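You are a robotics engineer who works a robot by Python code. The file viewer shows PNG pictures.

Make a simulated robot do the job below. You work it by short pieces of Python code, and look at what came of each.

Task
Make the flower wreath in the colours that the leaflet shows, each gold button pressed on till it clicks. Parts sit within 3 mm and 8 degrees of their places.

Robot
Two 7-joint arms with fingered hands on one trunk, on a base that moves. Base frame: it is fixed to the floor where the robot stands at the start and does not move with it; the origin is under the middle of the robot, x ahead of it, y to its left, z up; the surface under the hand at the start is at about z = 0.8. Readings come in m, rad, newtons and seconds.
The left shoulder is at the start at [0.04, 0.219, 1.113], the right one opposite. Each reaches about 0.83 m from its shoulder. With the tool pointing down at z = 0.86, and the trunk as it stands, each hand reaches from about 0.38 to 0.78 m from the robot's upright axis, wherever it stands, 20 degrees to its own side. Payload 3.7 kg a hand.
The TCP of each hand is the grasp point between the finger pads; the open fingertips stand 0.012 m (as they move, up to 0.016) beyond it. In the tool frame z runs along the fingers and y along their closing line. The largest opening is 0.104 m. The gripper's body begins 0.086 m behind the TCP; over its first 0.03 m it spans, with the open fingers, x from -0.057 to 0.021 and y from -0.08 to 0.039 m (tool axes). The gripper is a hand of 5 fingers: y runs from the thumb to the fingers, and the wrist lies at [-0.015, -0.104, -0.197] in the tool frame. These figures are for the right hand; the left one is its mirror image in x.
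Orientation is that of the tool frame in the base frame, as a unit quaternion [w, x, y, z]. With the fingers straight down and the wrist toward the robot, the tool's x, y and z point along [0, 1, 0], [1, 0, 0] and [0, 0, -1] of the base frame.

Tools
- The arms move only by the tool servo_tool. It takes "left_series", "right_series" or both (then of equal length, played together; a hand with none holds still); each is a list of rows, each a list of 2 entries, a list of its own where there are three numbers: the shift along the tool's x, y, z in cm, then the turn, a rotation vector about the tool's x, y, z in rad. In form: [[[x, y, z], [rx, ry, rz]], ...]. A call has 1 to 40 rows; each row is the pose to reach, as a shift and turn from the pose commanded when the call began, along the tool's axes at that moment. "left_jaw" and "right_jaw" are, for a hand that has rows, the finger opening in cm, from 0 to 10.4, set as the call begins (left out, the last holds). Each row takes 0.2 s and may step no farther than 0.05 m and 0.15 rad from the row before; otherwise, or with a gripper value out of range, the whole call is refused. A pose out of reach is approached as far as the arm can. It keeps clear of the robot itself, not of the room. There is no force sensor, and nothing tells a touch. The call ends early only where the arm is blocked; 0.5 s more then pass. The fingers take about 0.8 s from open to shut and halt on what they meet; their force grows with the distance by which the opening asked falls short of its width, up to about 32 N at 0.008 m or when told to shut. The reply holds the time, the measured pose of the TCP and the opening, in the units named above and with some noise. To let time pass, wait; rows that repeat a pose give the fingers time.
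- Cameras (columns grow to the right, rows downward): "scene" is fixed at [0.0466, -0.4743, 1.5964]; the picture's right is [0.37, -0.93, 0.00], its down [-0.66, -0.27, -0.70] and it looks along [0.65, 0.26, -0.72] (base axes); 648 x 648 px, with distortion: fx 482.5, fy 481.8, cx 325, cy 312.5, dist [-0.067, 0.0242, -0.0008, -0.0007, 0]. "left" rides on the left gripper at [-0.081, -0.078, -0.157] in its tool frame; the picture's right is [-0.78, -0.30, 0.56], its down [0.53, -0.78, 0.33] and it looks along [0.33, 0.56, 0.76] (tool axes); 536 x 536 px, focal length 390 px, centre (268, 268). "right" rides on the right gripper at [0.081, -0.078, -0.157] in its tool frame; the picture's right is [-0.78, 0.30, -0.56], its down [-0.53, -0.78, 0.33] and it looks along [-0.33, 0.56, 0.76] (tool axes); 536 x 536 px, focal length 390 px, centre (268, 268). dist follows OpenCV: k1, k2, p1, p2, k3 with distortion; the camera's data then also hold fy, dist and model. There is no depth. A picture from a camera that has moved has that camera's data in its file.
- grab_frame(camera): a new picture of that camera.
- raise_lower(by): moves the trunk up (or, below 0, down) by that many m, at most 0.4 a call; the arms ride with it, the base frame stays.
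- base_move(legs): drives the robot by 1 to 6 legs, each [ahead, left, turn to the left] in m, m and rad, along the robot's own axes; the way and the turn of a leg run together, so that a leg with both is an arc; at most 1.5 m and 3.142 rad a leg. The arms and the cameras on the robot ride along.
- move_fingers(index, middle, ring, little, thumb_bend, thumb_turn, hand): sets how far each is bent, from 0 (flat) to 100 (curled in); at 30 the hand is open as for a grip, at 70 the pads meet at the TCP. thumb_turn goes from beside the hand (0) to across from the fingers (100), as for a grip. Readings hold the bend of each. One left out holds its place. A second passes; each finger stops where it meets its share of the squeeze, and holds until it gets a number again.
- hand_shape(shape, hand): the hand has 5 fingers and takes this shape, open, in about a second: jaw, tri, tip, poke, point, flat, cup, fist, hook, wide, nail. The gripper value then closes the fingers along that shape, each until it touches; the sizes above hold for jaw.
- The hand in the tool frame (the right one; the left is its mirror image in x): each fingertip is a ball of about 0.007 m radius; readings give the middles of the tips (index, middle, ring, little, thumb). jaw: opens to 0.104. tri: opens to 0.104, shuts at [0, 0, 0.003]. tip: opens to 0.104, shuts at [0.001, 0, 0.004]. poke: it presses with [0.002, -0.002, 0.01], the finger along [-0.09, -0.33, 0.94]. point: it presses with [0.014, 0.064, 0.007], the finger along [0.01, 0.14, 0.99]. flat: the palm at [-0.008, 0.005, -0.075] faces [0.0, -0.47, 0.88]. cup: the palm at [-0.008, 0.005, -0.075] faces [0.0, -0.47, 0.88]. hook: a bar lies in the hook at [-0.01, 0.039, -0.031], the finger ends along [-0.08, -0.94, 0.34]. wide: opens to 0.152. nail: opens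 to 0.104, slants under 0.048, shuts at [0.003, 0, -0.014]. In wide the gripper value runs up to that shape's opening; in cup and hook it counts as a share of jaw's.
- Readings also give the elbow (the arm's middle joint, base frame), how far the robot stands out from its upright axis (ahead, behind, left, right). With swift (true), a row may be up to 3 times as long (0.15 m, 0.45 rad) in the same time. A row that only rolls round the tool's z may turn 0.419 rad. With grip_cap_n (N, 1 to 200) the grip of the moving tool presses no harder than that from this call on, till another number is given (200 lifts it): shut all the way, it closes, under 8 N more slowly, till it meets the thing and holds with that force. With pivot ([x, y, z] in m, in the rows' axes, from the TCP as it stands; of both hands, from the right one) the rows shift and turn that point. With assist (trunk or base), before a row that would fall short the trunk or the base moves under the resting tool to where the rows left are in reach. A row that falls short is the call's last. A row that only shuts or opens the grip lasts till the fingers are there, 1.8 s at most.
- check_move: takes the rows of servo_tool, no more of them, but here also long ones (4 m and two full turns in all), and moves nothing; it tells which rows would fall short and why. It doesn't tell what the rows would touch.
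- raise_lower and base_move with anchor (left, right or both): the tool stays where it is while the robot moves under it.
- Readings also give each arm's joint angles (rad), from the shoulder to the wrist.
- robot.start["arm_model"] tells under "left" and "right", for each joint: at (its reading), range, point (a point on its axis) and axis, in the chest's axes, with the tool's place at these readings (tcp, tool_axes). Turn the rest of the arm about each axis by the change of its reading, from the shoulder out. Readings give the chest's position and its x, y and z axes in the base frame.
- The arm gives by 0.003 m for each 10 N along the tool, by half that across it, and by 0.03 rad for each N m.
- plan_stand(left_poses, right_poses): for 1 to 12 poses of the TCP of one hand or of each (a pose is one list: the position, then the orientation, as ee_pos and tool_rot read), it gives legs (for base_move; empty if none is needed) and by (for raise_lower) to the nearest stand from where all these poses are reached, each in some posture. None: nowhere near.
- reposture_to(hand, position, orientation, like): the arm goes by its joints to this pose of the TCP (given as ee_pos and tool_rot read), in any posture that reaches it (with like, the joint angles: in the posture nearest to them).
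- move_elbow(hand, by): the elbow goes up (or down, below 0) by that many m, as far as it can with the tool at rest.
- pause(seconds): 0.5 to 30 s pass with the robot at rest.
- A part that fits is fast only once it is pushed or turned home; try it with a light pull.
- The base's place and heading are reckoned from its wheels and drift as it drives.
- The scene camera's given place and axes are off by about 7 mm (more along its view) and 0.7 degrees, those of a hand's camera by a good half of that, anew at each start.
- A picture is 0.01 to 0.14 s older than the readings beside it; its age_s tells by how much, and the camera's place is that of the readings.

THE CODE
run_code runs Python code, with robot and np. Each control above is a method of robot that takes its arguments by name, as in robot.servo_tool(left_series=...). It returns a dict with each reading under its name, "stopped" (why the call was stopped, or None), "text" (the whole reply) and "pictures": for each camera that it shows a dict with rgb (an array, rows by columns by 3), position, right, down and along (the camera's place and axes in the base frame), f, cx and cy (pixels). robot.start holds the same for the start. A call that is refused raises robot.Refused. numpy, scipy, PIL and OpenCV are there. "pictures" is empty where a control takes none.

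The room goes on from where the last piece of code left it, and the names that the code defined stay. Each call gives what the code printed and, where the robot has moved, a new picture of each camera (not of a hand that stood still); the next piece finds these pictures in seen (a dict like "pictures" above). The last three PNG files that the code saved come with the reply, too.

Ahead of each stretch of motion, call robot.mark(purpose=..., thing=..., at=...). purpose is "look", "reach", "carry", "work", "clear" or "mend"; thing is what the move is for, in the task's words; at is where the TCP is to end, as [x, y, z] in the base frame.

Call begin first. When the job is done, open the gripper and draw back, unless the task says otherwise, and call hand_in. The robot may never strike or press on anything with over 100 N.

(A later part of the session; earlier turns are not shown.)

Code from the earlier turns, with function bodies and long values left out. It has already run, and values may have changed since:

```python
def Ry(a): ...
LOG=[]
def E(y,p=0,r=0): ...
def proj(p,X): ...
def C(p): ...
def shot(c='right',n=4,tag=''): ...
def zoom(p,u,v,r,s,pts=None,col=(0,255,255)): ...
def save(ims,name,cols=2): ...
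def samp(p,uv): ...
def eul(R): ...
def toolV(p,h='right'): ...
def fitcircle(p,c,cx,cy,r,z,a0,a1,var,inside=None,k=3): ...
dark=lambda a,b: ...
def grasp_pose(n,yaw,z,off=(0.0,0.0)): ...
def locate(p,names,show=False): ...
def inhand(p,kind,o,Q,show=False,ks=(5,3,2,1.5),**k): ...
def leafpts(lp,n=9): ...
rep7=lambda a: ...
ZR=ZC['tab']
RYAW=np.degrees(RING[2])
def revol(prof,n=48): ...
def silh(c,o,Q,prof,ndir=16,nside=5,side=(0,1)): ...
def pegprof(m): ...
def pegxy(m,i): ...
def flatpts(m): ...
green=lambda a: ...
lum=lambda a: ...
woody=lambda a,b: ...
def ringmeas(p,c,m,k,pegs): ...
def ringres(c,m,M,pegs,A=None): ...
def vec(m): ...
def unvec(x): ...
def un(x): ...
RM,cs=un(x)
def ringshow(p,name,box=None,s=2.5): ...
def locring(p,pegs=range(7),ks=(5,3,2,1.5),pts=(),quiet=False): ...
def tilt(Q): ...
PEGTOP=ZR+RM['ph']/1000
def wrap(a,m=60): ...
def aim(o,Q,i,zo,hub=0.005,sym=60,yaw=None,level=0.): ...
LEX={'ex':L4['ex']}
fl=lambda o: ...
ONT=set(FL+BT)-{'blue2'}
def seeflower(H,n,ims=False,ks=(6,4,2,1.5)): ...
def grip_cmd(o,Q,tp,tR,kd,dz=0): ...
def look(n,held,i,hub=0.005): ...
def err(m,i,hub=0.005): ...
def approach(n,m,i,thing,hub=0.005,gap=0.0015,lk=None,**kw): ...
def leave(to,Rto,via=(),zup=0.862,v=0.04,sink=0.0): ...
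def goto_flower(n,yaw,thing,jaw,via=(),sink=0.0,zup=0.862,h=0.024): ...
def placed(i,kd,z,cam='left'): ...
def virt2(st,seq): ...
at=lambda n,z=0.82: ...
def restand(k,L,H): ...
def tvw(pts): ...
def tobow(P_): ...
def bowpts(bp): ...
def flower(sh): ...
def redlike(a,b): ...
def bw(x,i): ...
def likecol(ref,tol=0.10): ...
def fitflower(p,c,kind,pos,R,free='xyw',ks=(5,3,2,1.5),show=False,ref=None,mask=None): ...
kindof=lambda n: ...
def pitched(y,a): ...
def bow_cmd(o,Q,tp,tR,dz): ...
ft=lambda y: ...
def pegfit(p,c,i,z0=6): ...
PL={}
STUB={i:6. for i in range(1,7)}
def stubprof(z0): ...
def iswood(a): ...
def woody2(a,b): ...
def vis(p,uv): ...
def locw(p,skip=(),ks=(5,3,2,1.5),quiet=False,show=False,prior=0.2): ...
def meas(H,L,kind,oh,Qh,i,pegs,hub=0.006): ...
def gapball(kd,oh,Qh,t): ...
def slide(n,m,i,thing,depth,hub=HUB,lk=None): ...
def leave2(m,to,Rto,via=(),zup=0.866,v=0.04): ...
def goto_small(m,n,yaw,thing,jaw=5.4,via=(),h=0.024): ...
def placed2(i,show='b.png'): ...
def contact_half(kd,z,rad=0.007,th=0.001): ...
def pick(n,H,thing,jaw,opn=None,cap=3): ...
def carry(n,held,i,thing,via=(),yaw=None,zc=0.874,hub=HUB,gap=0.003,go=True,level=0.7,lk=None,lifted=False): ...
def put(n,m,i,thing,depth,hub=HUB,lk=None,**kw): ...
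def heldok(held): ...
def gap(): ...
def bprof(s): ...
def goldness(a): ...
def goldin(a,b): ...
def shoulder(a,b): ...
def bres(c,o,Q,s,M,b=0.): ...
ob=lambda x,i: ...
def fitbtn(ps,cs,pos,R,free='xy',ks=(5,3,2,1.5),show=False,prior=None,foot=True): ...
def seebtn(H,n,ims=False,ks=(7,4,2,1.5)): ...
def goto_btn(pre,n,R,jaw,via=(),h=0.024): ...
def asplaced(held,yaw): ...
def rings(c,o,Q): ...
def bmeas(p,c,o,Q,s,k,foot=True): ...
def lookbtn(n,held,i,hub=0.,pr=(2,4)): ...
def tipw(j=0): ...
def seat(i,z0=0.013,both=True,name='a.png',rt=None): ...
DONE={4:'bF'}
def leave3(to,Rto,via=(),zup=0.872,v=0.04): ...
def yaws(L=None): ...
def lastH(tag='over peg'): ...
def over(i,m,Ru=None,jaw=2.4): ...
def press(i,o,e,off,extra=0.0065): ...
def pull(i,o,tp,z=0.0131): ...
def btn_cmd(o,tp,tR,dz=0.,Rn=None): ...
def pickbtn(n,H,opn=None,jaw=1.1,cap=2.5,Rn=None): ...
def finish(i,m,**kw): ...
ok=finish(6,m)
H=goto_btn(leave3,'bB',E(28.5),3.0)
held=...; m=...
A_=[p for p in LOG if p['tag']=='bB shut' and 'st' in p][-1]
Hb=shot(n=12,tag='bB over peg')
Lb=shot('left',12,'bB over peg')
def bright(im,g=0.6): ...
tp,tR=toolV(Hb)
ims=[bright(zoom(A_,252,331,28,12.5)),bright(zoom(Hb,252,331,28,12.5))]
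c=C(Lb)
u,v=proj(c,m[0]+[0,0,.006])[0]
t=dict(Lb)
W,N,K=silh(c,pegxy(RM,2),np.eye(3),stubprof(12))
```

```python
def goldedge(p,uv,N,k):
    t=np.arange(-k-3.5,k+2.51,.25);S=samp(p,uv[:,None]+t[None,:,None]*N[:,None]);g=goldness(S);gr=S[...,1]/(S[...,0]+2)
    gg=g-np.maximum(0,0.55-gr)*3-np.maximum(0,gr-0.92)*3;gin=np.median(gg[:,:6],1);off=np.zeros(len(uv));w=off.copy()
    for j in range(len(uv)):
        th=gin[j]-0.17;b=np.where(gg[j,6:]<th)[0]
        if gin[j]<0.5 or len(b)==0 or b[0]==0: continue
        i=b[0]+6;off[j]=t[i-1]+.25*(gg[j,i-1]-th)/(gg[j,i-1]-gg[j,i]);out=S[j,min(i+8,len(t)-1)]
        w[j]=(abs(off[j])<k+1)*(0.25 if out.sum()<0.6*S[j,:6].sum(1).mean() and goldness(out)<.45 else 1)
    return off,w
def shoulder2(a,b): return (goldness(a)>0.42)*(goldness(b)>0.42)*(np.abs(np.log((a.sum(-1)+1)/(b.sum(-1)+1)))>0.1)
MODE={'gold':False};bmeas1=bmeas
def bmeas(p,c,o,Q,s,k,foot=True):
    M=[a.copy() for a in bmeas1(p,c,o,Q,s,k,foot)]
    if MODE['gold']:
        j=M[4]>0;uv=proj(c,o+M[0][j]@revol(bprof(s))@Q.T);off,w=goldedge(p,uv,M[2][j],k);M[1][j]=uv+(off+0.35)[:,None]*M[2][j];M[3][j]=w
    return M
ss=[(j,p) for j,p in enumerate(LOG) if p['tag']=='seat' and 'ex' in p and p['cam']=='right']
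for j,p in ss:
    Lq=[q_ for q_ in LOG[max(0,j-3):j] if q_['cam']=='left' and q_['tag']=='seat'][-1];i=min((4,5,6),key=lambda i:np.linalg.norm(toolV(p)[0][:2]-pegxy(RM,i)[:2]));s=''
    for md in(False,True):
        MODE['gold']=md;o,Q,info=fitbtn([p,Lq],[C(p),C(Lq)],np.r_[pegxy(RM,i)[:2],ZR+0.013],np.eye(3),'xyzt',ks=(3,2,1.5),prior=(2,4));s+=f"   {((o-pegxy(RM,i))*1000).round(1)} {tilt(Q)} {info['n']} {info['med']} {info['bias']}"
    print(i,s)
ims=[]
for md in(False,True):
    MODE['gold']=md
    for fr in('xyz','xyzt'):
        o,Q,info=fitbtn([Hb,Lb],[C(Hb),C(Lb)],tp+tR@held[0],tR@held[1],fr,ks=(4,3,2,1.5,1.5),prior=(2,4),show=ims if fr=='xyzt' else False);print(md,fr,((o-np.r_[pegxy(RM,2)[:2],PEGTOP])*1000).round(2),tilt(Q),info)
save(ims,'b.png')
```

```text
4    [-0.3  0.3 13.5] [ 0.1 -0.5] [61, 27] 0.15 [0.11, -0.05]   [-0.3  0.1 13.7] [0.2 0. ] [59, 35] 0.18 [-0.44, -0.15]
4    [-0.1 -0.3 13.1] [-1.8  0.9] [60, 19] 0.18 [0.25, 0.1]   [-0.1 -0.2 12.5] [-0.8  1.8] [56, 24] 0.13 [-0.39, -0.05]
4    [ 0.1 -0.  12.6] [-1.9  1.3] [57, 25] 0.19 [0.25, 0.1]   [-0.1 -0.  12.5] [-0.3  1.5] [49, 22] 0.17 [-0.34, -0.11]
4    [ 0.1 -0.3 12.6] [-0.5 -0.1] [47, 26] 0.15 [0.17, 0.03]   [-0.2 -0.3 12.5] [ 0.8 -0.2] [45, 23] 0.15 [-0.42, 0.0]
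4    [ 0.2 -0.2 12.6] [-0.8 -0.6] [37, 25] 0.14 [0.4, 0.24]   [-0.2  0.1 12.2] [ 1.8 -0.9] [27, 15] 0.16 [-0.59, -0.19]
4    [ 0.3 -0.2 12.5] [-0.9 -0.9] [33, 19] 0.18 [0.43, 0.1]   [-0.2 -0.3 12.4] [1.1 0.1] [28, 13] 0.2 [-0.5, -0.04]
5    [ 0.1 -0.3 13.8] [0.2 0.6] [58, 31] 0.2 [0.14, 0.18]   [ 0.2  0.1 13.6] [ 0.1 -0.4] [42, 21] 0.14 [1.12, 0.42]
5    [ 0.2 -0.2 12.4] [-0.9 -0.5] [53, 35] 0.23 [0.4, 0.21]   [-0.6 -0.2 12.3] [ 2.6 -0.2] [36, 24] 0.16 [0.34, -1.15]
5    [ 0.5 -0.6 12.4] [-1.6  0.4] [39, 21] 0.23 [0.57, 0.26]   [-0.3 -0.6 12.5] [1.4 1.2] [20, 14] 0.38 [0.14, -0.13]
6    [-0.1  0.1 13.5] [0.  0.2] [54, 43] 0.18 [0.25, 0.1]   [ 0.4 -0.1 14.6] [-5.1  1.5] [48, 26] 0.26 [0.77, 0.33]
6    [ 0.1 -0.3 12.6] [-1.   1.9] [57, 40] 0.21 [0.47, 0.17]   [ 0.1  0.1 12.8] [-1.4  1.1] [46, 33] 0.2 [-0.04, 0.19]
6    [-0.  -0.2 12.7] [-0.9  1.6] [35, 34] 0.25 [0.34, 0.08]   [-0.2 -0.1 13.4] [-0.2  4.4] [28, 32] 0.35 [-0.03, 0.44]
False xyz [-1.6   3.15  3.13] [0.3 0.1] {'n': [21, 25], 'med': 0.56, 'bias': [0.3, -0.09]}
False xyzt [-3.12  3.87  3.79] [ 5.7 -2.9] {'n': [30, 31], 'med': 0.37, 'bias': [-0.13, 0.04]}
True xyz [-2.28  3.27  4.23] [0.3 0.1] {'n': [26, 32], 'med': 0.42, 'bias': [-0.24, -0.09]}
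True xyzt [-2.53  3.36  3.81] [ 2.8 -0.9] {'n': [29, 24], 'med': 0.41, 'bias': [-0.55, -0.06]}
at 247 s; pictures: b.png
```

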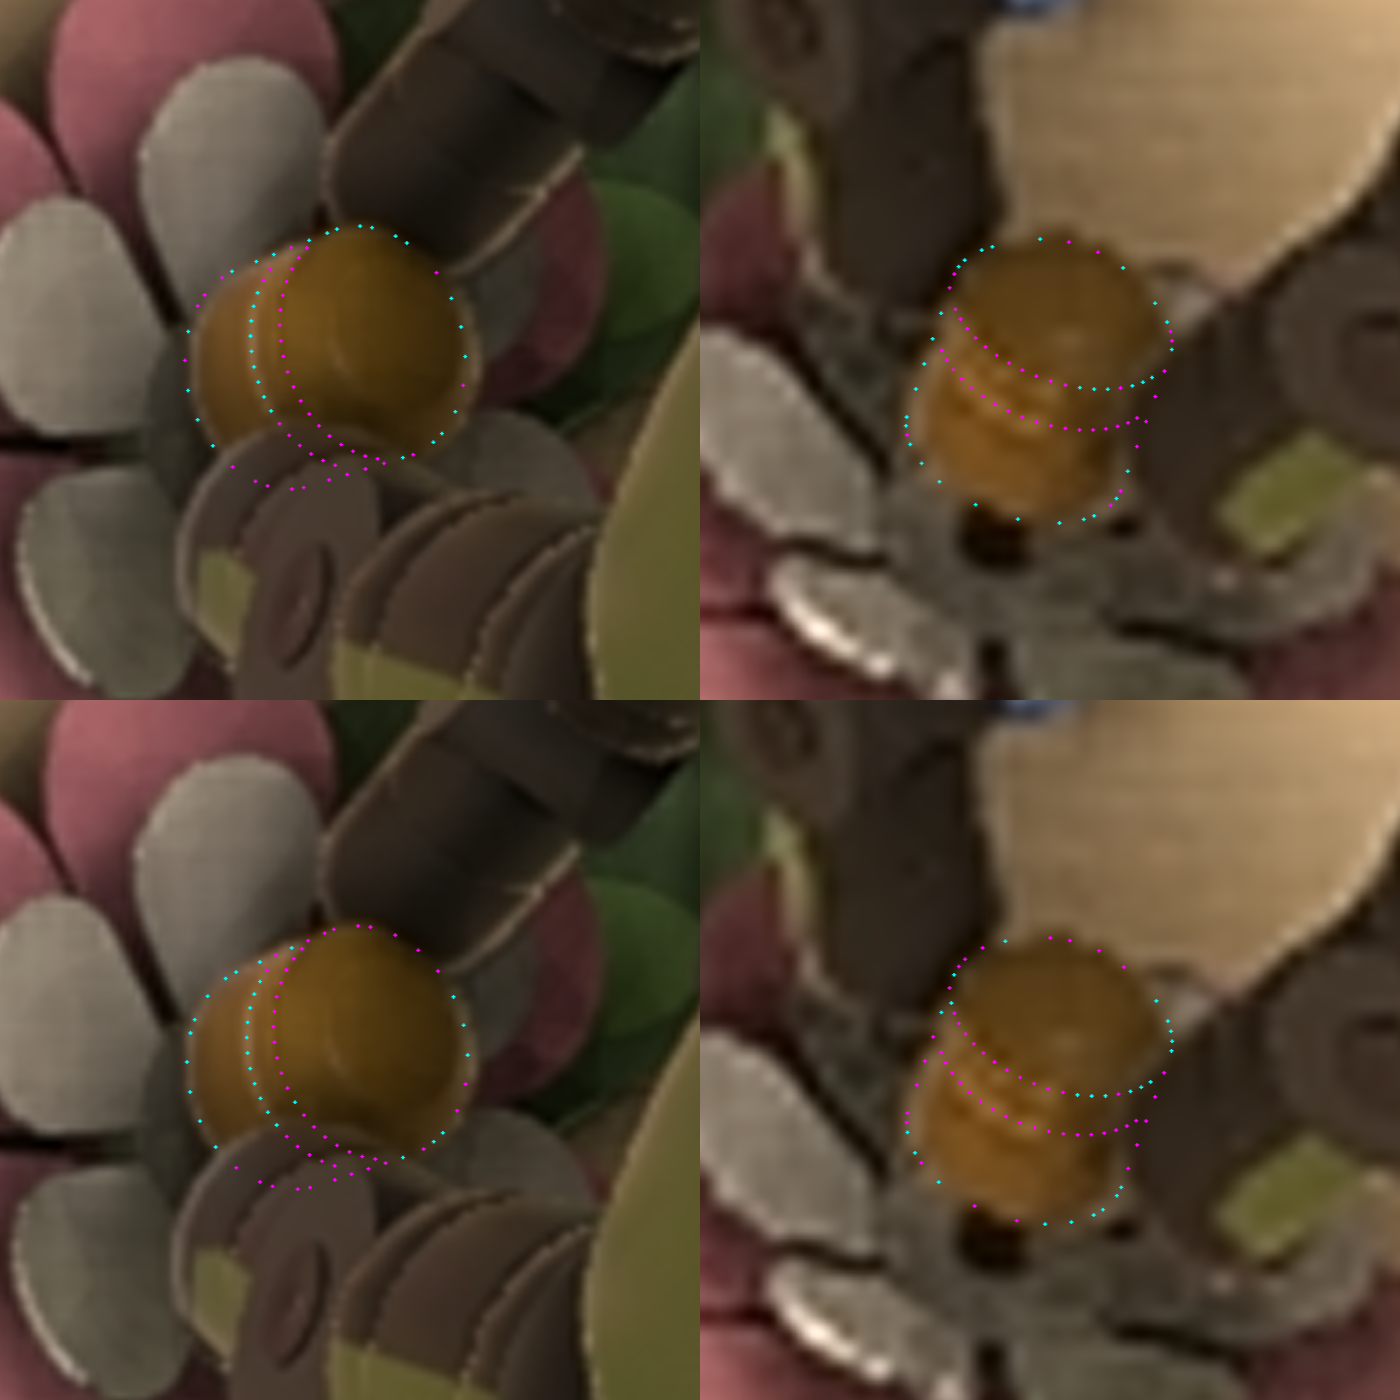

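```python
MODE['gold']=True;m=(o,Q,tR.T@(o-tp),tR.T@Q)
m=approach('bB',m,2,'gold button',0.,gap=0.001,lk=lookbtn,level=0.5)
MODE['gold']=False;m2=lookbtn('bB',m[2:],2);MODE['gold']=True
```

```text
right: pos [0.5692 0.0256 0.852 ] err(mm) [-1.1  1.7 -0.9] rot err [-0.11 -0.01 -0.33] w 0.0152 q [ 1.2   1.05 -1.39  2.3   0.69 -1.46  1.38] elbow [ 0.54 -0.32  1.05]
   tips [[1.2, 12.4, 4.4], [-9.2, -3.1, -52.1], [-25.0, -6.0, -59.7], [-35.3, -6.4, -66.5], [0.2, -15.9, 3.0]] bend [66.0, 96.0, 98.0, 99.0, 63.0, 100.0]
t 248.0 stopped None chest [0.097, -0.043, 1.1083]
right wreath fit: n 217 of 241 med 0.18 ex [ 0.1 -1.1 -1.2 -3.3 -0.4  2.4  0.5]
left wreath fit: n 850 of 1017 med 0.19 ex [-2.1 -1.9 -1.9 -2.8  0.3  3.4  0.2]
by grip: foot-peg [0.37 0.22 1.24] tilt [ 1.4 -0.3]
stereo: foot-peg [-0.04  0.65  2.09] tilt [ 1.2 -0.7] {'n': [28, 32], 'med': 0.34, 'bias': [-0.88, -0.17]} in hand [ 1.8 -1.9 11.5]
right wreath fit: n 216 of 241 med 0.19 ex [ 0.1 -1.1 -1.2 -3.3 -0.4  2.4  0.5]
left wreath fit: n 852 of 1014 med 0.19 ex [-2.1 -1.9 -2.  -2.9  0.3  3.4  0.2]
by grip: foot-peg [-0.04  0.65  2.1 ] tilt [ 1.2 -0.7]
stereo: foot-peg [0.48 0.93 0.73] tilt [ 2.9 -3.1] {'n': [32, 33], 'med': 0.3, 'bias': [-0.41, -0.31]} in hand [ 1.8 -1.3 12.8]
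at 248 s; pictures: scene, right, a.png
```

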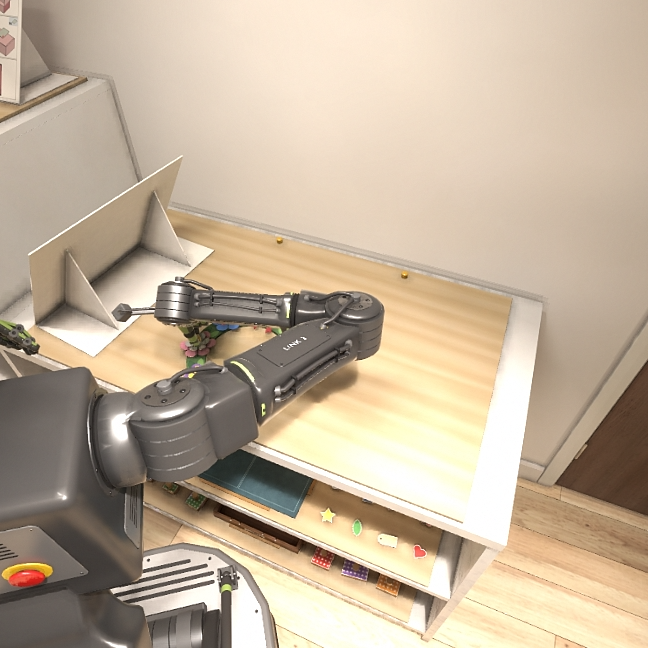

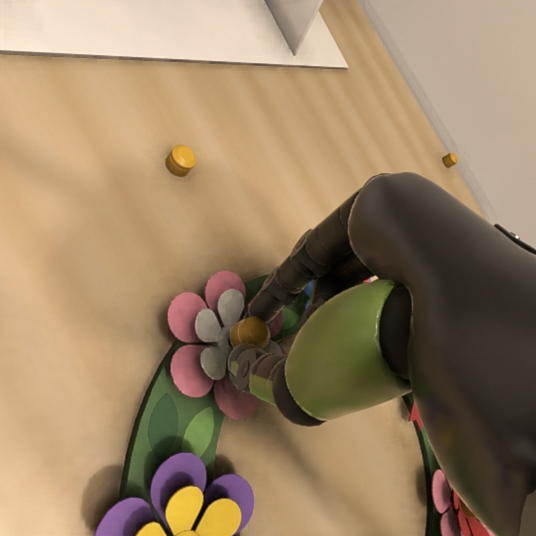

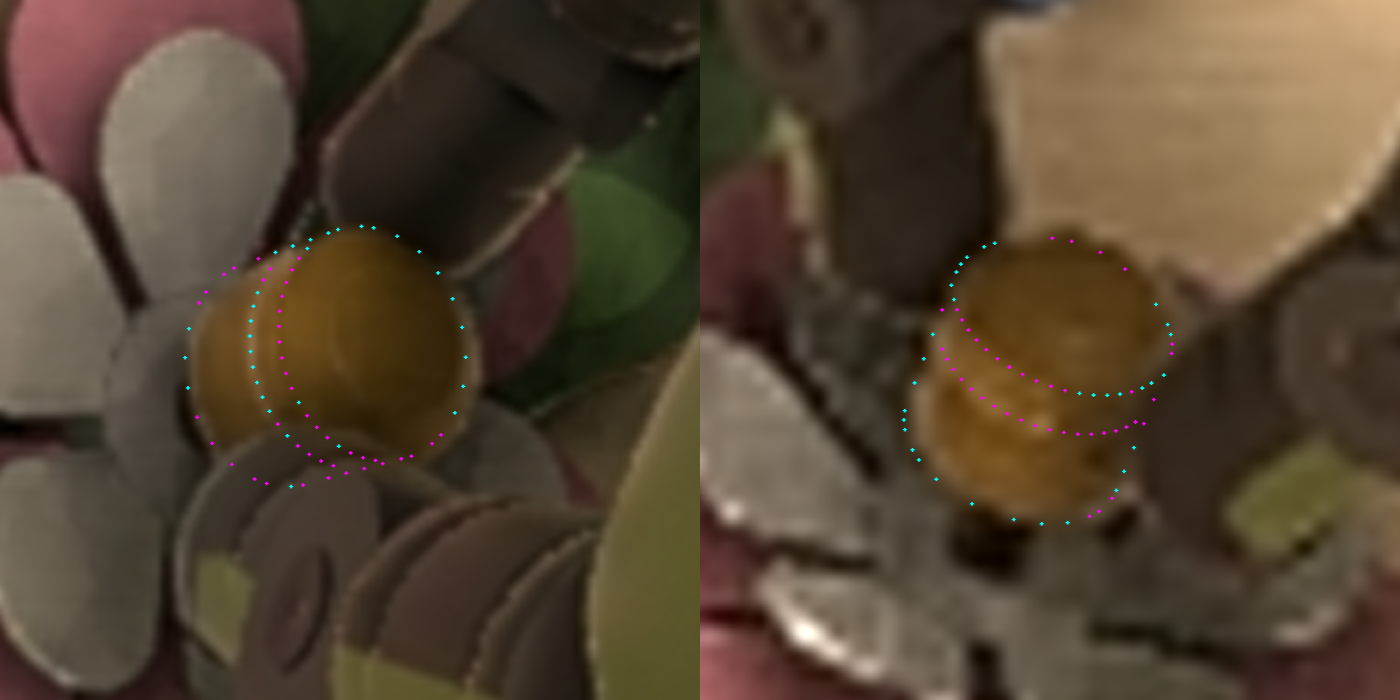

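```python
om=np.r_[pegxy(RM,2)[:2],PEGTOP]+np.array([0.27,0.6,1.3])/1000;m=(om,m[1],(m[2]+m2[2])/2,m[3])
m=slide('bB',m,2,'gold button',0.005,0.,lk=lookbtn)
```

```text
right: pos [0.5705 0.0238 0.8462] err(mm) [ 0.4  0.4 -0.4] rot err [-0.11 -0.01 -0.33] w 0.0152 q [ 1.19  1.05 -1.4   2.3   0.67 -1.45  1.38] elbow [ 0.54 -0.32  1.05]
   tips [[1.2, 12.4, 4.4], [-9.2, -3.1, -52.1], [-25.0, -6.0, -59.7], [-35.3, -6.4, -66.5], [0.2, -15.9, 3.0]] bend [66.0, 96.0, 98.0, 99.0, 63.0, 100.0]
t 249.2 stopped None chest [0.0969, -0.043, 1.1083]
right wreath fit: n 202 of 225 med 0.19 ex [-0.4 -3.  -0.9 -5.5 -0.3  1.8  0.5]
left wreath fit: n 809 of 969 med 0.19 ex [-2.  -1.9 -1.7 -2.7  0.3  3.3  0.2]
by grip: foot-peg [ 0.33 -0.38 -4.68] tilt [ 1.4 -0.6]
stereo: foot-peg [-0.33 -0.02 -4.45] tilt [ 4.  -4.2] {'n': [33, 26], 'med': 0.37, 'bias': [-0.58, -0.17]} in hand [ 2.4 -2.  11.9]
at 249 s; pictures: scene, right, a.png
```

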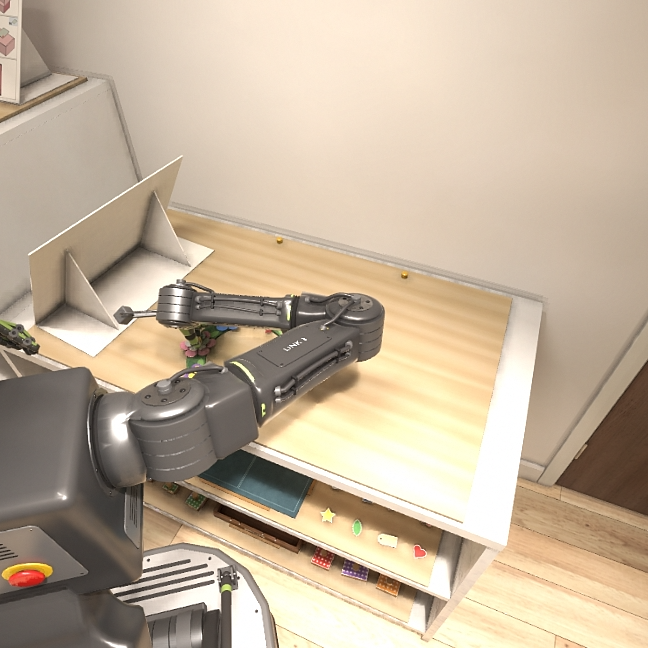

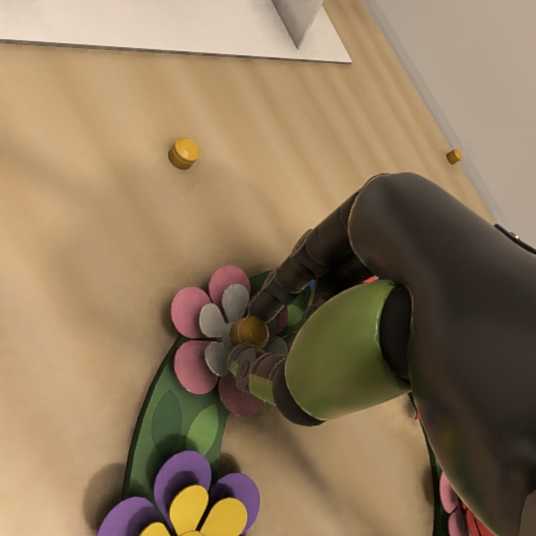

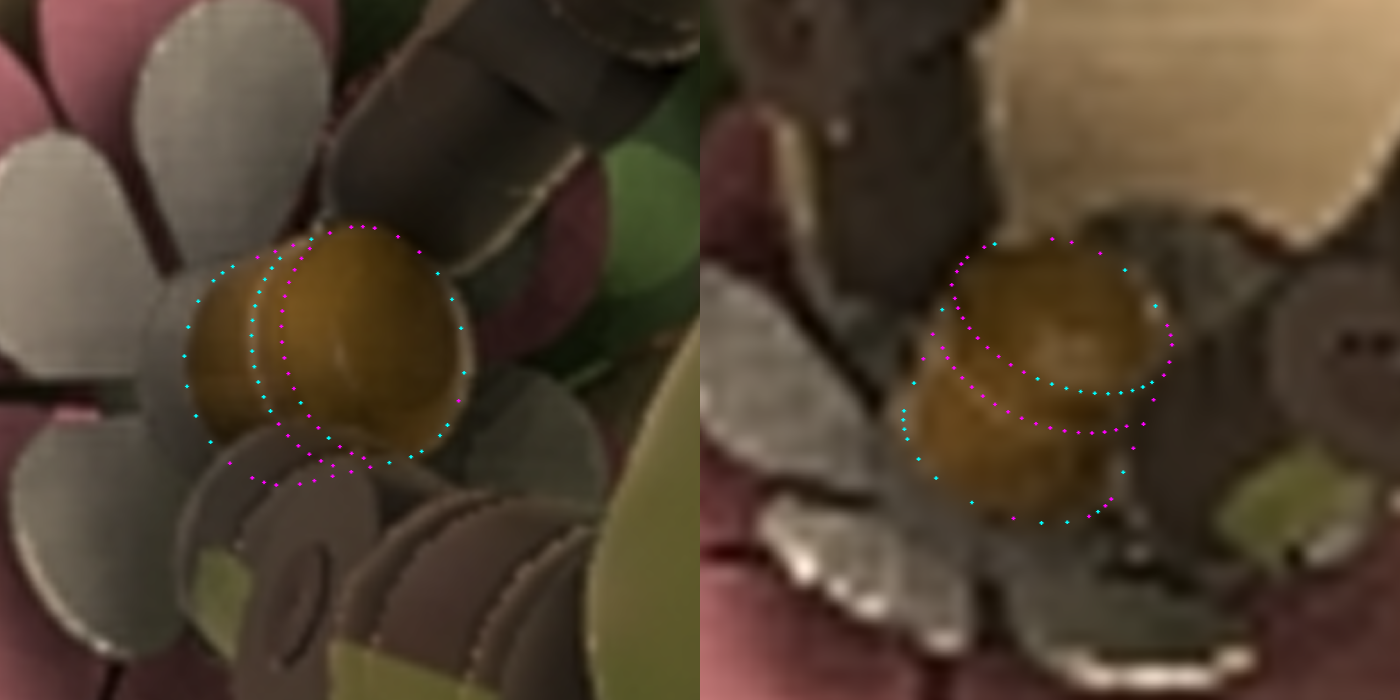

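```python
MODE['gold']=False
def yawat(i):
    H=lastH('seat');L=[p for p in LOG if p['tag']=='seat' and p['cam']=='left'][-1];out=[]
    for kd,o,Q in PL[i]:
        o2,Q2,info=fitflower([H,L],[C(H),C(L)],kd,o,Q,'xyw',ks=(3,2,1.5),mask='nohole') if kd=='small' else (o,Q,{'n':0});out.append((kd,float(wrap(eul(Q2)[0]-RYAW).round(1)),info['n']))
    print(out)
o,e,off=over(2,m);yawat(2)
if np.hypot(*e[:2])<0.0045 and abs(o[2]-ZR-0.0136)<0.0012: o,tp=press(2,o,e,off);yawat(2)
```

```text
right: pos [0.551  0.0162 0.8569] err(mm) [-0.   1.  -0.8] rot err [ 0.04 -0.16 -0.18] w 0.0251 q [ 1.19  1.08 -1.37  2.38  0.71 -1.49  1.41] elbow [ 0.54 -0.33  1.05]
   tips [[-0.5, 19.5, 4.0], [-7.9, -3.4, -48.5], [-25.0, -6.6, -56.1], [-37.1, -8.7, -61.2], [-0.1, -18.7, 3.2]] bend [60.0, 93.0, 95.0, 96.0, 60.0, 100.0]
t 251.1 stopped None chest [0.0968, -0.0431, 1.1083]
peg 2 foot z 13.4 {'n': [38, 26], 'med': 0.31, 'bias': [0.22, 0.27]} free [ 0.84 -0.37 12.53] [-1.2  1.9] {'n': [40, 24], 'med': 0.27, 'bias': [0.47, 0.21]}
index ball over button top [-0.8  0.1  9. ]
[('big', 0.3, 0), ('small', 3.8, 145)]
right: pos [0.5694 0.0244 0.8507] err(mm) [-0.5  0.   0.6] rot err [ 0.    0.   -0.18] w 0.0252 q [ 1.18  1.06 -1.37  2.29  0.71 -1.44  1.36] elbow [ 0.54 -0.32  1.05]
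   tips [[0.0, 20.6, 4.0], [-8.1, -4.3, -47.5], [-25.0, -6.6, -56.1], [-37.1, -8.7, -61.2], [-0.6, -20.0, 3.2]] bend [60.0, 93.0, 95.0, 96.0, 60.0, 100.0]
t 253.2 stopped None chest [0.097, -0.043, 1.1083]
peg 2 foot z 12.64 {'n': [47, 46], 'med': 0.19, 'bias': [0.3, 0.17]} free [ 0.16 -0.09 12.53] [-0.3  0.8] {'n': [50, 46], 'med': 0.17, 'bias': [0.38, 0.19]}
foot in tool [ 0.3 -1.6 18.5]
[('big', 0.3, 0), ('small', 4.1, 98)]
at 253 s; pictures: scene, right, b.png, a.png
```

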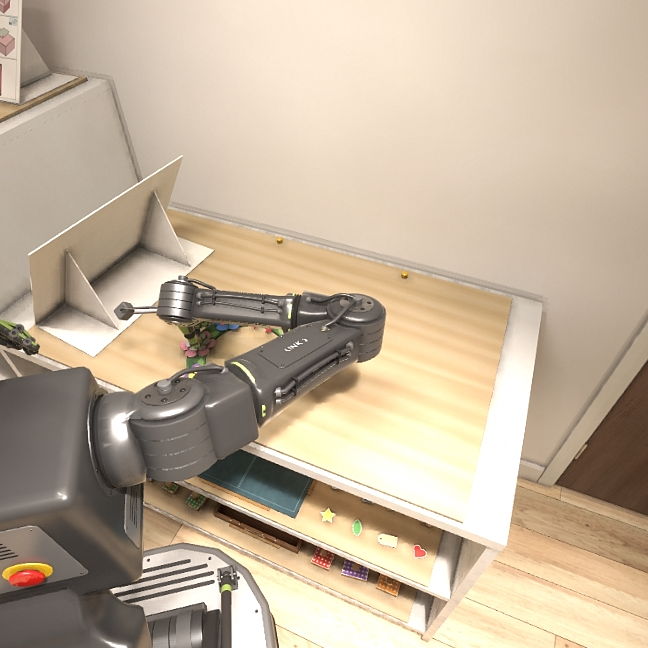

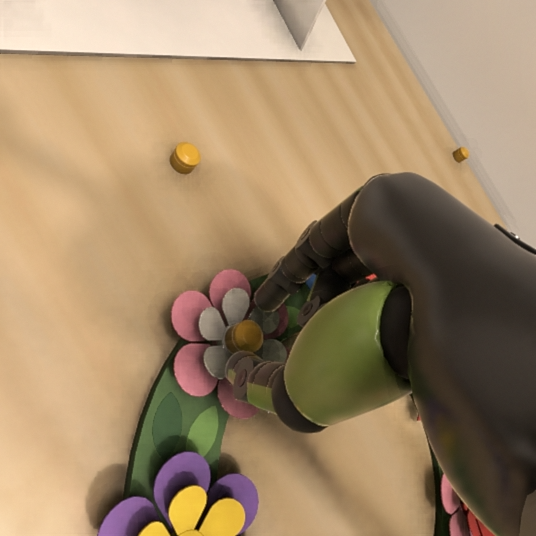

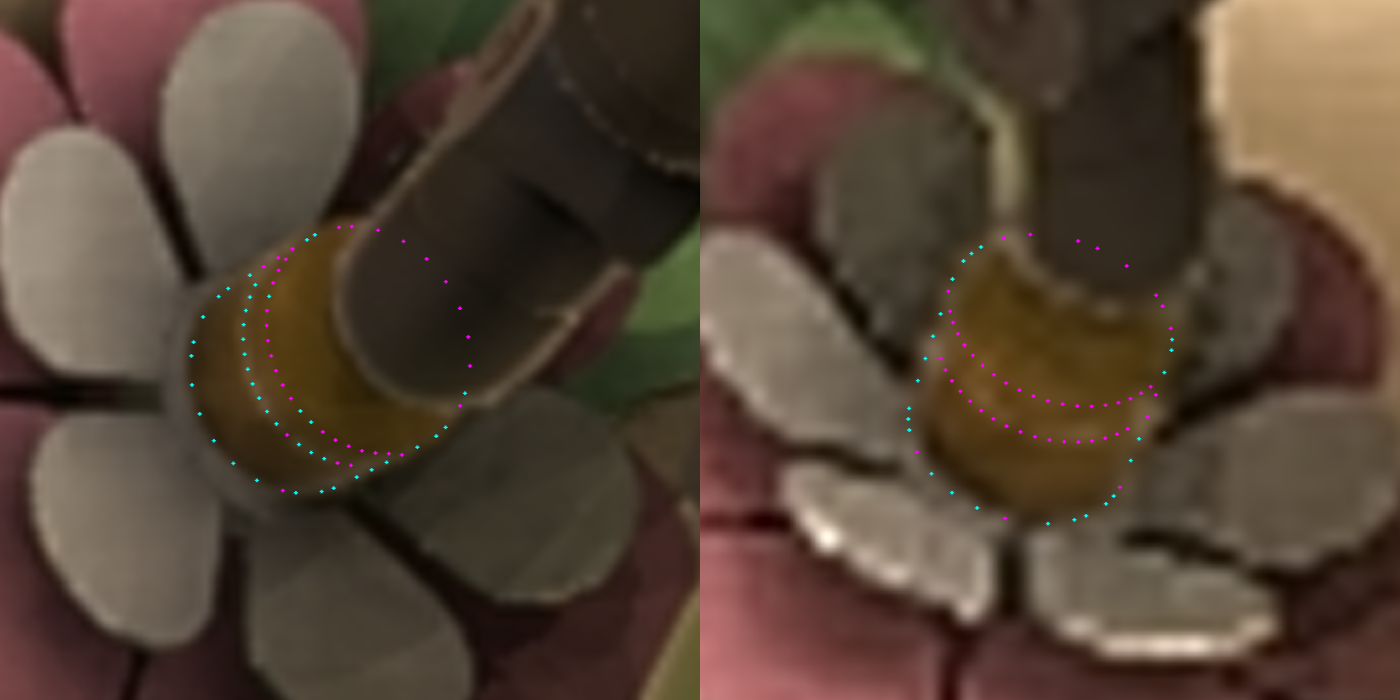

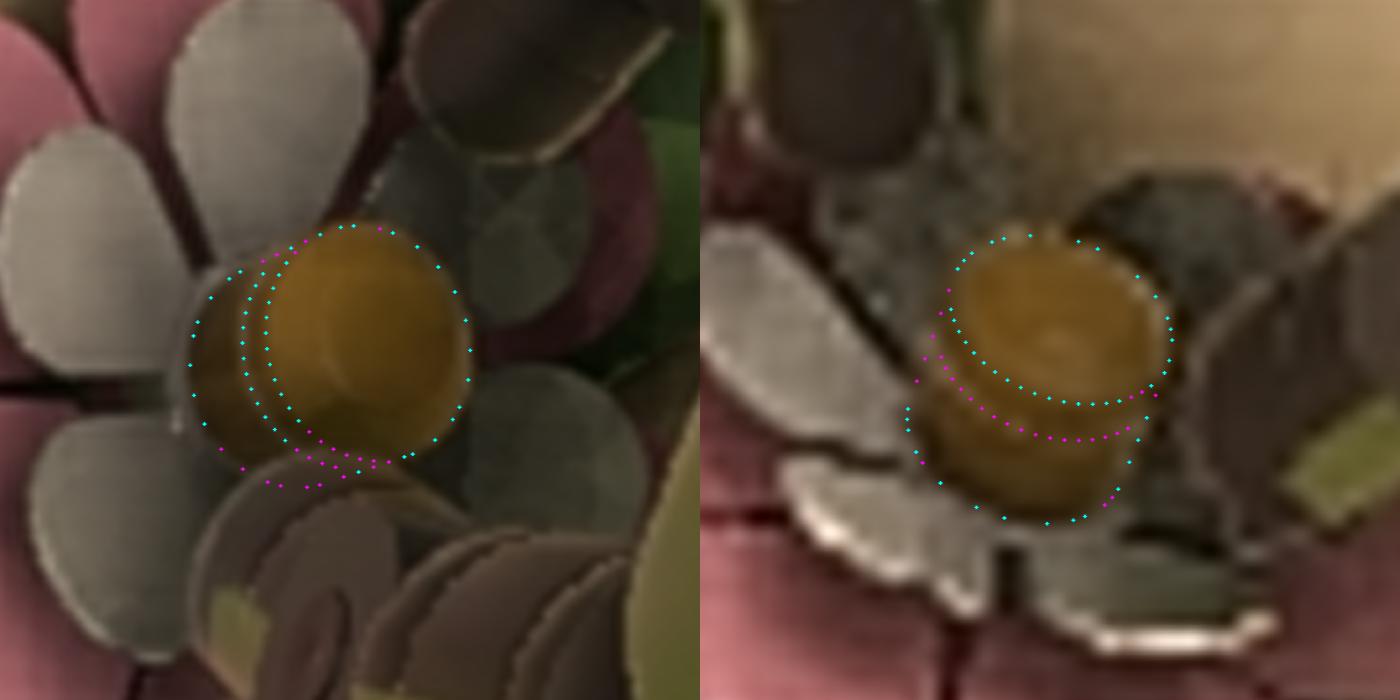

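```python
o2=pull(2,o,tp)
if o2[2]-ZR<0.0131:
    DONE[2]='bB';STUB.pop(2);H=goto_btn(leave3,'bC',E(58),3.0)
    if H is not None:
        ims=[];print(seebtn(H,'bC',ims)[0]);o,_=seat(2,0.0126,both=False,name='b.png');save(ims,'c.png',1);yaws()
```

```text
right: pos [0.5675 0.0259 0.8502] err(mm) [-1.7  1.7  0.4] rot err [ 0.    0.   -0.18] w 0.0139 q [ 1.18  1.06 -1.36  2.3   0.71 -1.45  1.37] elbow [ 0.54 -0.32  1.04]
   tips [[1.4, 11.2, 2.4], [-7.4, -2.9, -50.3], [-24.5, -7.8, -58.6], [-35.9, -7.3, -64.1], [0.1, -14.6, 2.0]] bend [67.0, 95.0, 97.0, 98.0, 64.0, 100.0]
t 255.0 stopped None chest [0.0969, -0.043, 1.1083]
peg 2 foot z 12.52 {'n': [32, 32], 'med': 0.26, 'bias': [0.16, 0.09]} free [ 0.08 -0.17 12.51] [-0.1  0.9] {'n': [39, 34], 'med': 0.24, 'bias': [0.38, 0.09]}
after pull: foot in tool [-0.7 -1.2 18.9] gap 25.8
8 every row is in reach
right: pos [0.6153 0.1326 0.8479] err(mm) [0.2 1.  0.5] rot err [-0.03 -0.11 -0.42] w 0.0258 q [ 1.24  0.83 -1.36  1.85  0.96 -1.07  0.69] elbow [ 0.56 -0.26  1.05]
   tips [[0.0, 22.5, 3.4], [-9.3, -2.4, -47.2], [-24.5, -6.6, -55.5], [-35.7, -8.1, -61.8], [0.3, -23.4, 3.3]] bend [58.0, 93.0, 95.0, 96.0, 60.0, 100.0]
t 257.8 stopped None chest [0.0962, -0.0433, 1.1111]
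bC moved [0.1 0.2] {'n': [55], 'med': 0.15, 'bias': [0.21]} in tool [-2.4 -1.9 37.3]
True
peg 2 foot z 12.56 {'n': [47], 'med': 0.16, 'bias': [0.06]} free [ 0.    0.   12.56] [0. 0.] {'n': [47], 'med': 0.16, 'bias': [0.06]}
[(1, [(1.9, 71), (1.3, 81)]), (2, [(-0.2, 83), (3.7, 84)]), (3, [(-0.8, 74), (1.5, 82)]), (4, [(-0.5, 72), (0.3, 89)]), (5, [(-0.7, 80), (-1.1, 73)]), (6, [(0.8, 70), (1.5, 72)])] bow 0.0 11.9 84
at 258 s; pictures: scene, right, a.png, b.png, c.png
```

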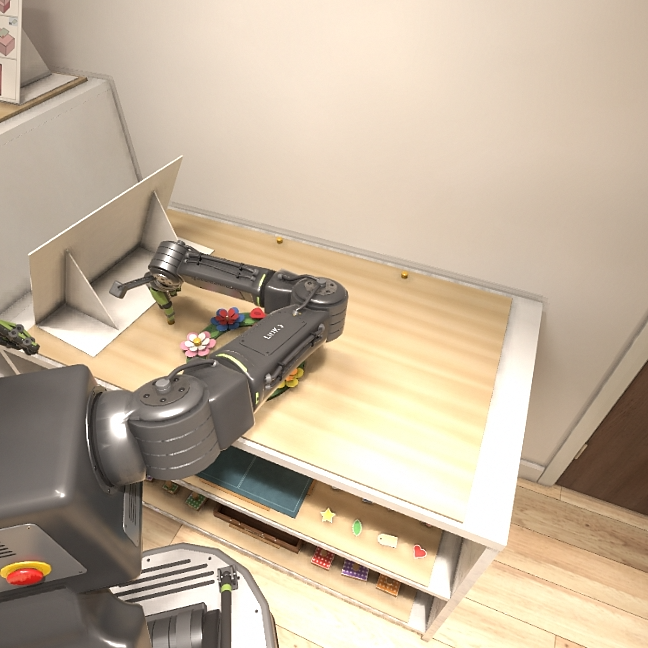

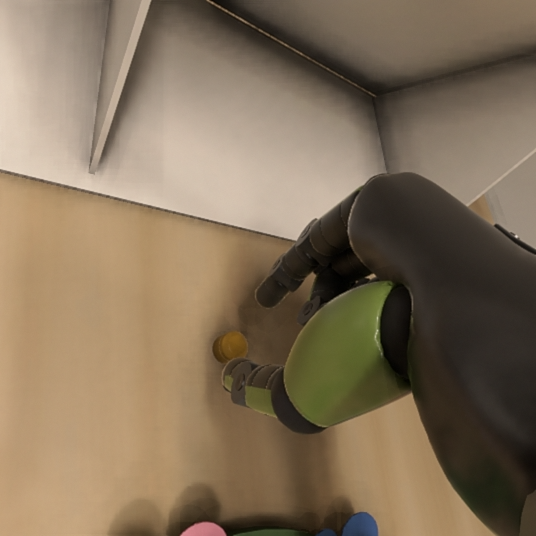

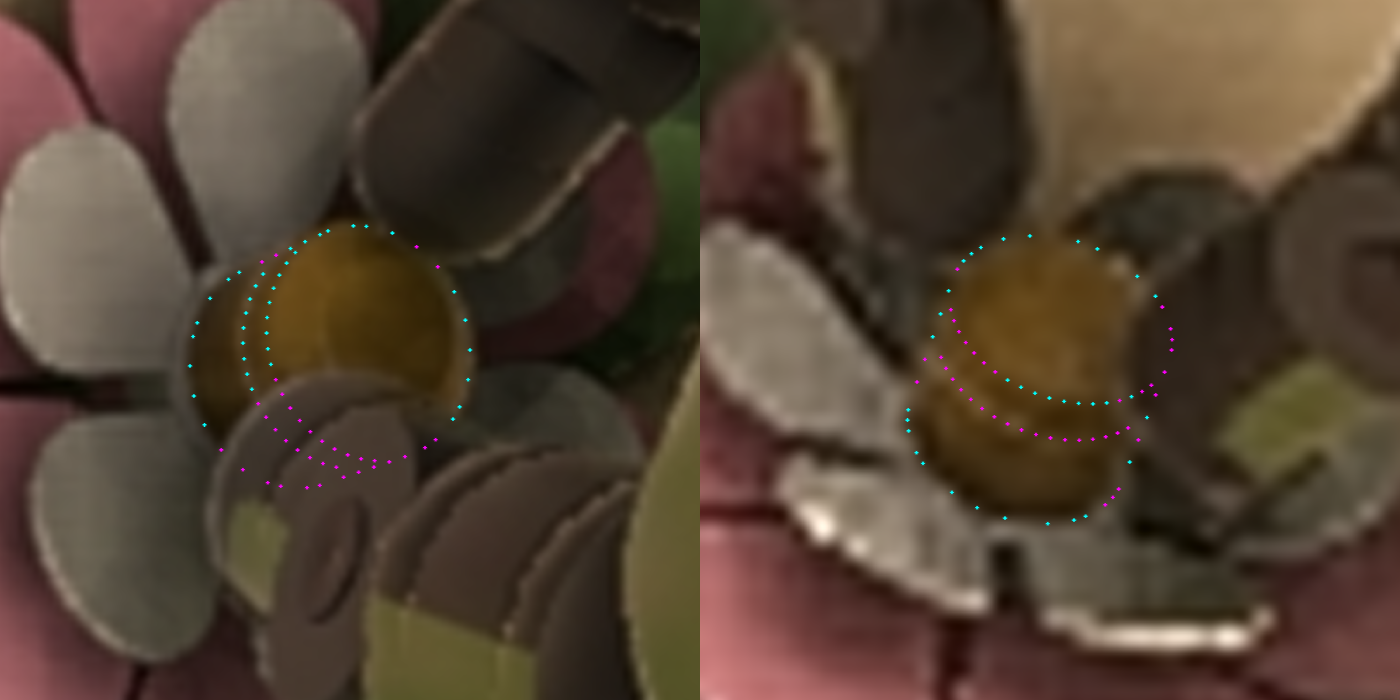

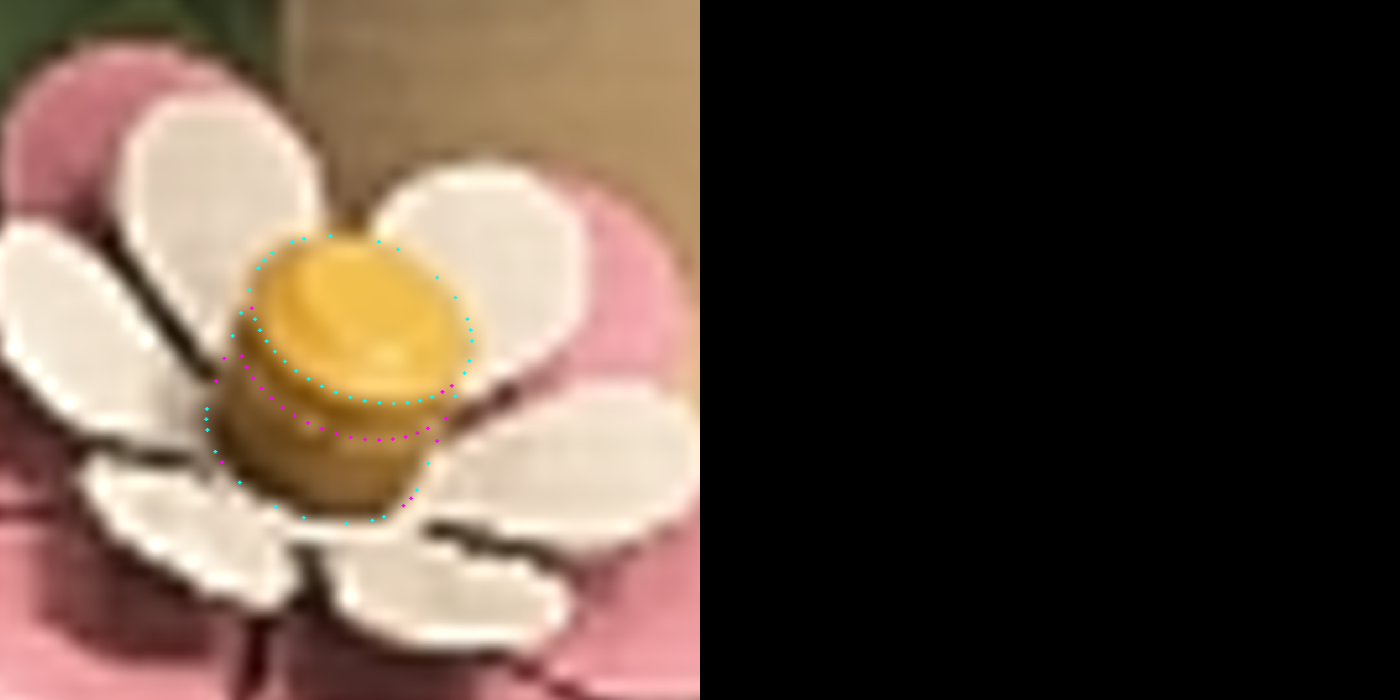

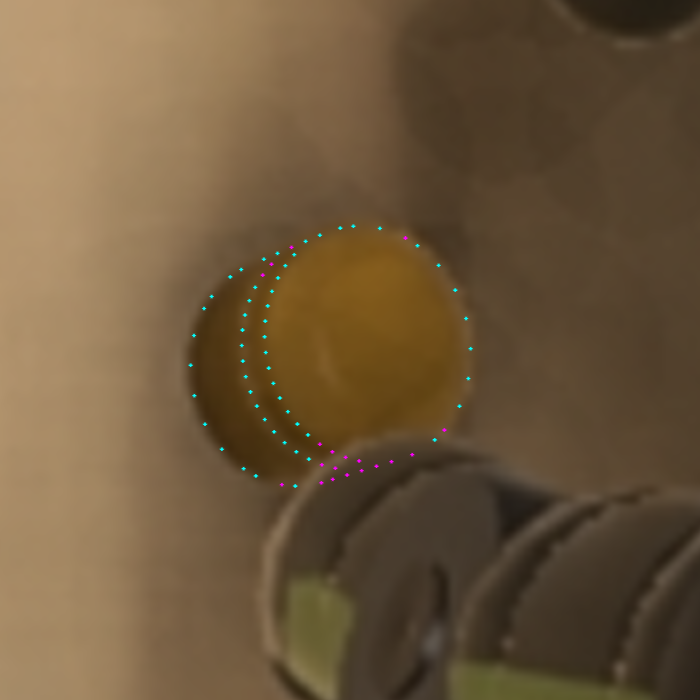

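```python
held=pickbtn('bC',H);print(held[0],gap())
if held is not None and gap()<30.5 and np.abs(held[0][:2]).max()<0.0025:
    ONT.discard('bC');held=asplaced(held,88.5);m=carry('bC',held,3,'gold button',yaw=88.5,hub=0.,gap=0.0025,lk=lookbtn,zc=0.878)
```

```text
bC moved [-0.  0.] {'n': [55], 'med': 0.16, 'bias': [0.21]} in tool [-2.3 -1.9 37.3]
right: pos [0.618  0.1275 0.8224] err(mm) [ 1.6 -1.7  0.3] rot err [-0.03 -0.11 -0.42] w 0.0258 q [ 1.23  0.84 -1.4   1.83  0.92 -1.01  0.7 ] elbow [ 0.56 -0.26  1.04]
   tips [[0.0, 22.5, 3.4], [-9.3, -2.4, -47.2], [-24.5, -6.6, -55.5], [-35.7, -8.1, -61.8], [0.3, -23.4, 3.3]] bend [58.0, 93.0, 95.0, 96.0, 60.0, 100.0]
t 259.0 stopped None chest [0.0962, -0.0432, 1.1082]
bC moved [-2.  -1.4] {'n': [55], 'med': 0.2, 'bias': [0.15]} in tool [ 3.1 -0.5 10.9]
correct [-2.6  1.6  1.1]
right: pos [0.6161 0.1306 0.8226] err(mm) [ 1.7  0.1 -0.4] rot err [-0.03 -0.11 -0.42] w 0.0134 q [ 1.23  0.84 -1.4   1.83  0.92 -1.02  0.71] elbow [ 0.56 -0.25  1.04]
   tips [[1.4, 13.4, 3.6], [-8.2, -3.0, -49.4], [-24.8, -7.1, -57.8], [-35.5, -8.5, -64.9], [-0.3, -15.2, 3.1]] bend [65.0, 95.0, 97.0, 98.0, 64.0, 100.0]
t 260.1 stopped None chest [0.0961, -0.0432, 1.1082]
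bC moved [ 2.8 -0.4] {'n': [37], 'med': 0.23, 'bias': [0.3]} in tool [-1.1 -0.3 12.5]
[-0.0011 -0.0003  0.0125] 28.6
11 yaw 88.5 every row is in reach
right: pos [ 0.4939 -0.0285  0.856 ] err(mm) [ 0.5 -0.9  0.1] rot err [ 0.    0.   -0.34] w 0.0133 q [ 1.14  1.44 -1.35  2.38  1.37 -0.82  0.02] elbow [ 0.48 -0.42  1.09]
   tips [[1.4, 13.4, 3.6], [-8.1, -4.3, -52.2], [-25.1, -5.6, -59.4], [-36.7, -7.1, -65.9], [1.8, -13.9, 3.0]] bend [65.0, 96.0, 98.0, 99.0, 65.0, 100.0]
t 262.8 stopped None chest [0.0969, -0.0444, 1.108]
right wreath fit: n 210 of 234 med 0.22 ex [ 0.4 -3.2  1.8 -1.9  3.4  3.5  0.4]
left wreath fit: n 767 of 909 med 0.18 ex [-2.6 -2.2 -2.2 -2.2  0.9  4.5  0.2]
by grip: foot-peg [-1.4   2.69  3.9 ] tilt [ 0.1 -0.1]
stereo: foot-peg [-2.01  0.86  4.74] tilt [1.9 5.7] {'n': [22, 17], 'med': 0.31, 'bias': [0.99, -0.39]} in hand [-0.6 -2.1 11.6]
at 263 s; pictures: scene, right, a.png
```

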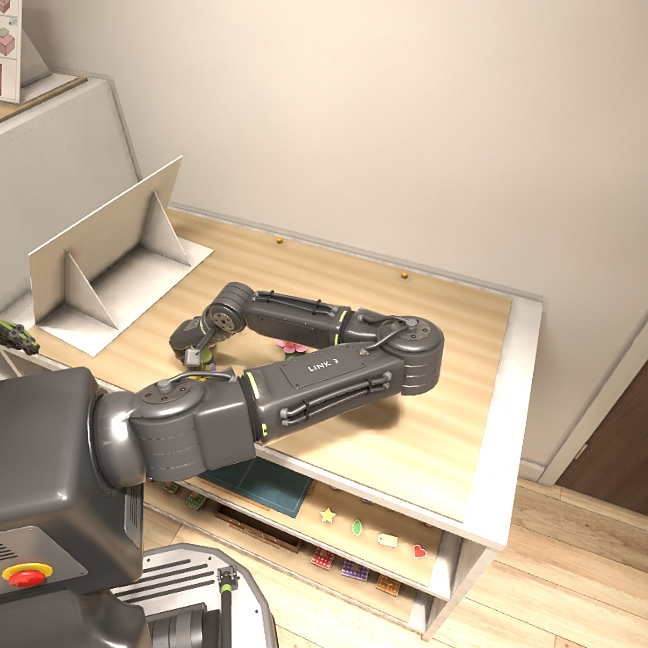

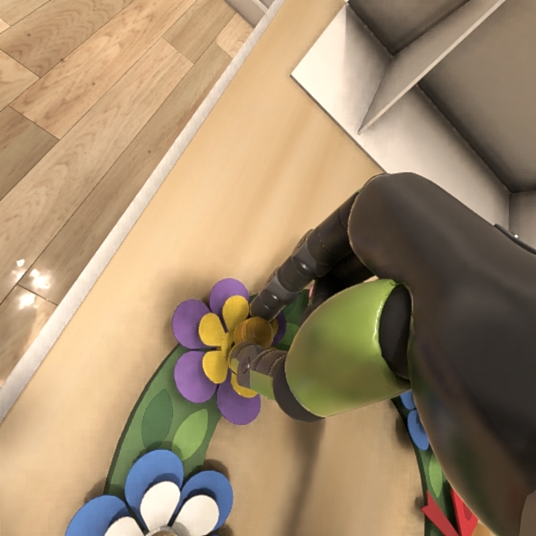

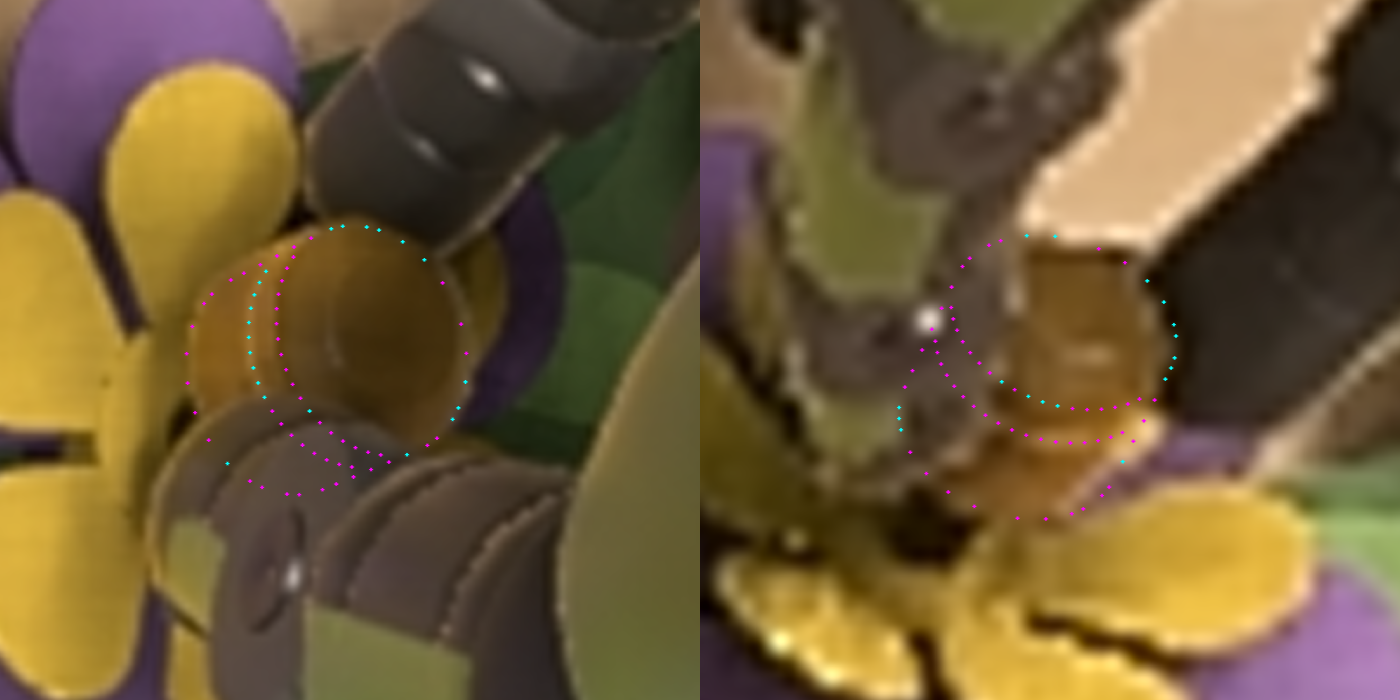

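```python
A_=[p for p in LOG if p['tag']=='bC shut' and 'st' in p][-1];Hb=shot(n=12,tag='bC over peg');Lb=shot('left',12,'bC over peg')
locw(Hb,[3]);Lb['ex']=LEX['ex'].copy();locw(Lb,[3],ks=(2,1.5));tp,tR=toolV(Hb)
hue=lambda a:(a[...,1]-a[...,2])/np.maximum(a[...,0]-a[...,2],4)
def huepic(p):
    t=dict(p);f=p['rgb'].astype(np.float32);t['rgb']=np.repeat(np.clip((hue(f)-0.4)*500,0,255).astype(np.uint8)[...,None],3,2);t.pop('F',None);return t
c=C(Lb);u,v=proj(c,m[0]+[0,0,.006])[0]
ims=[bright(zoom(A_,252,331,28,12.5)),bright(zoom(Hb,252,331,28,12.5)),zoom(huepic(Hb),252,331,28,12.5),bright(zoom(Lb,u,v,14,25))];save(ims,'b.png')
```

```text
right wreath fit: n 210 of 234 med 0.21 ex [ 0.4 -3.2  1.8 -1.9  3.3  3.5  0.4]
left wreath fit: n 766 of 909 med 0.18 ex [-2.6 -2.2 -2.2 -2.2  1.   4.5  0.2]
at 263 s; pictures: b.png
```

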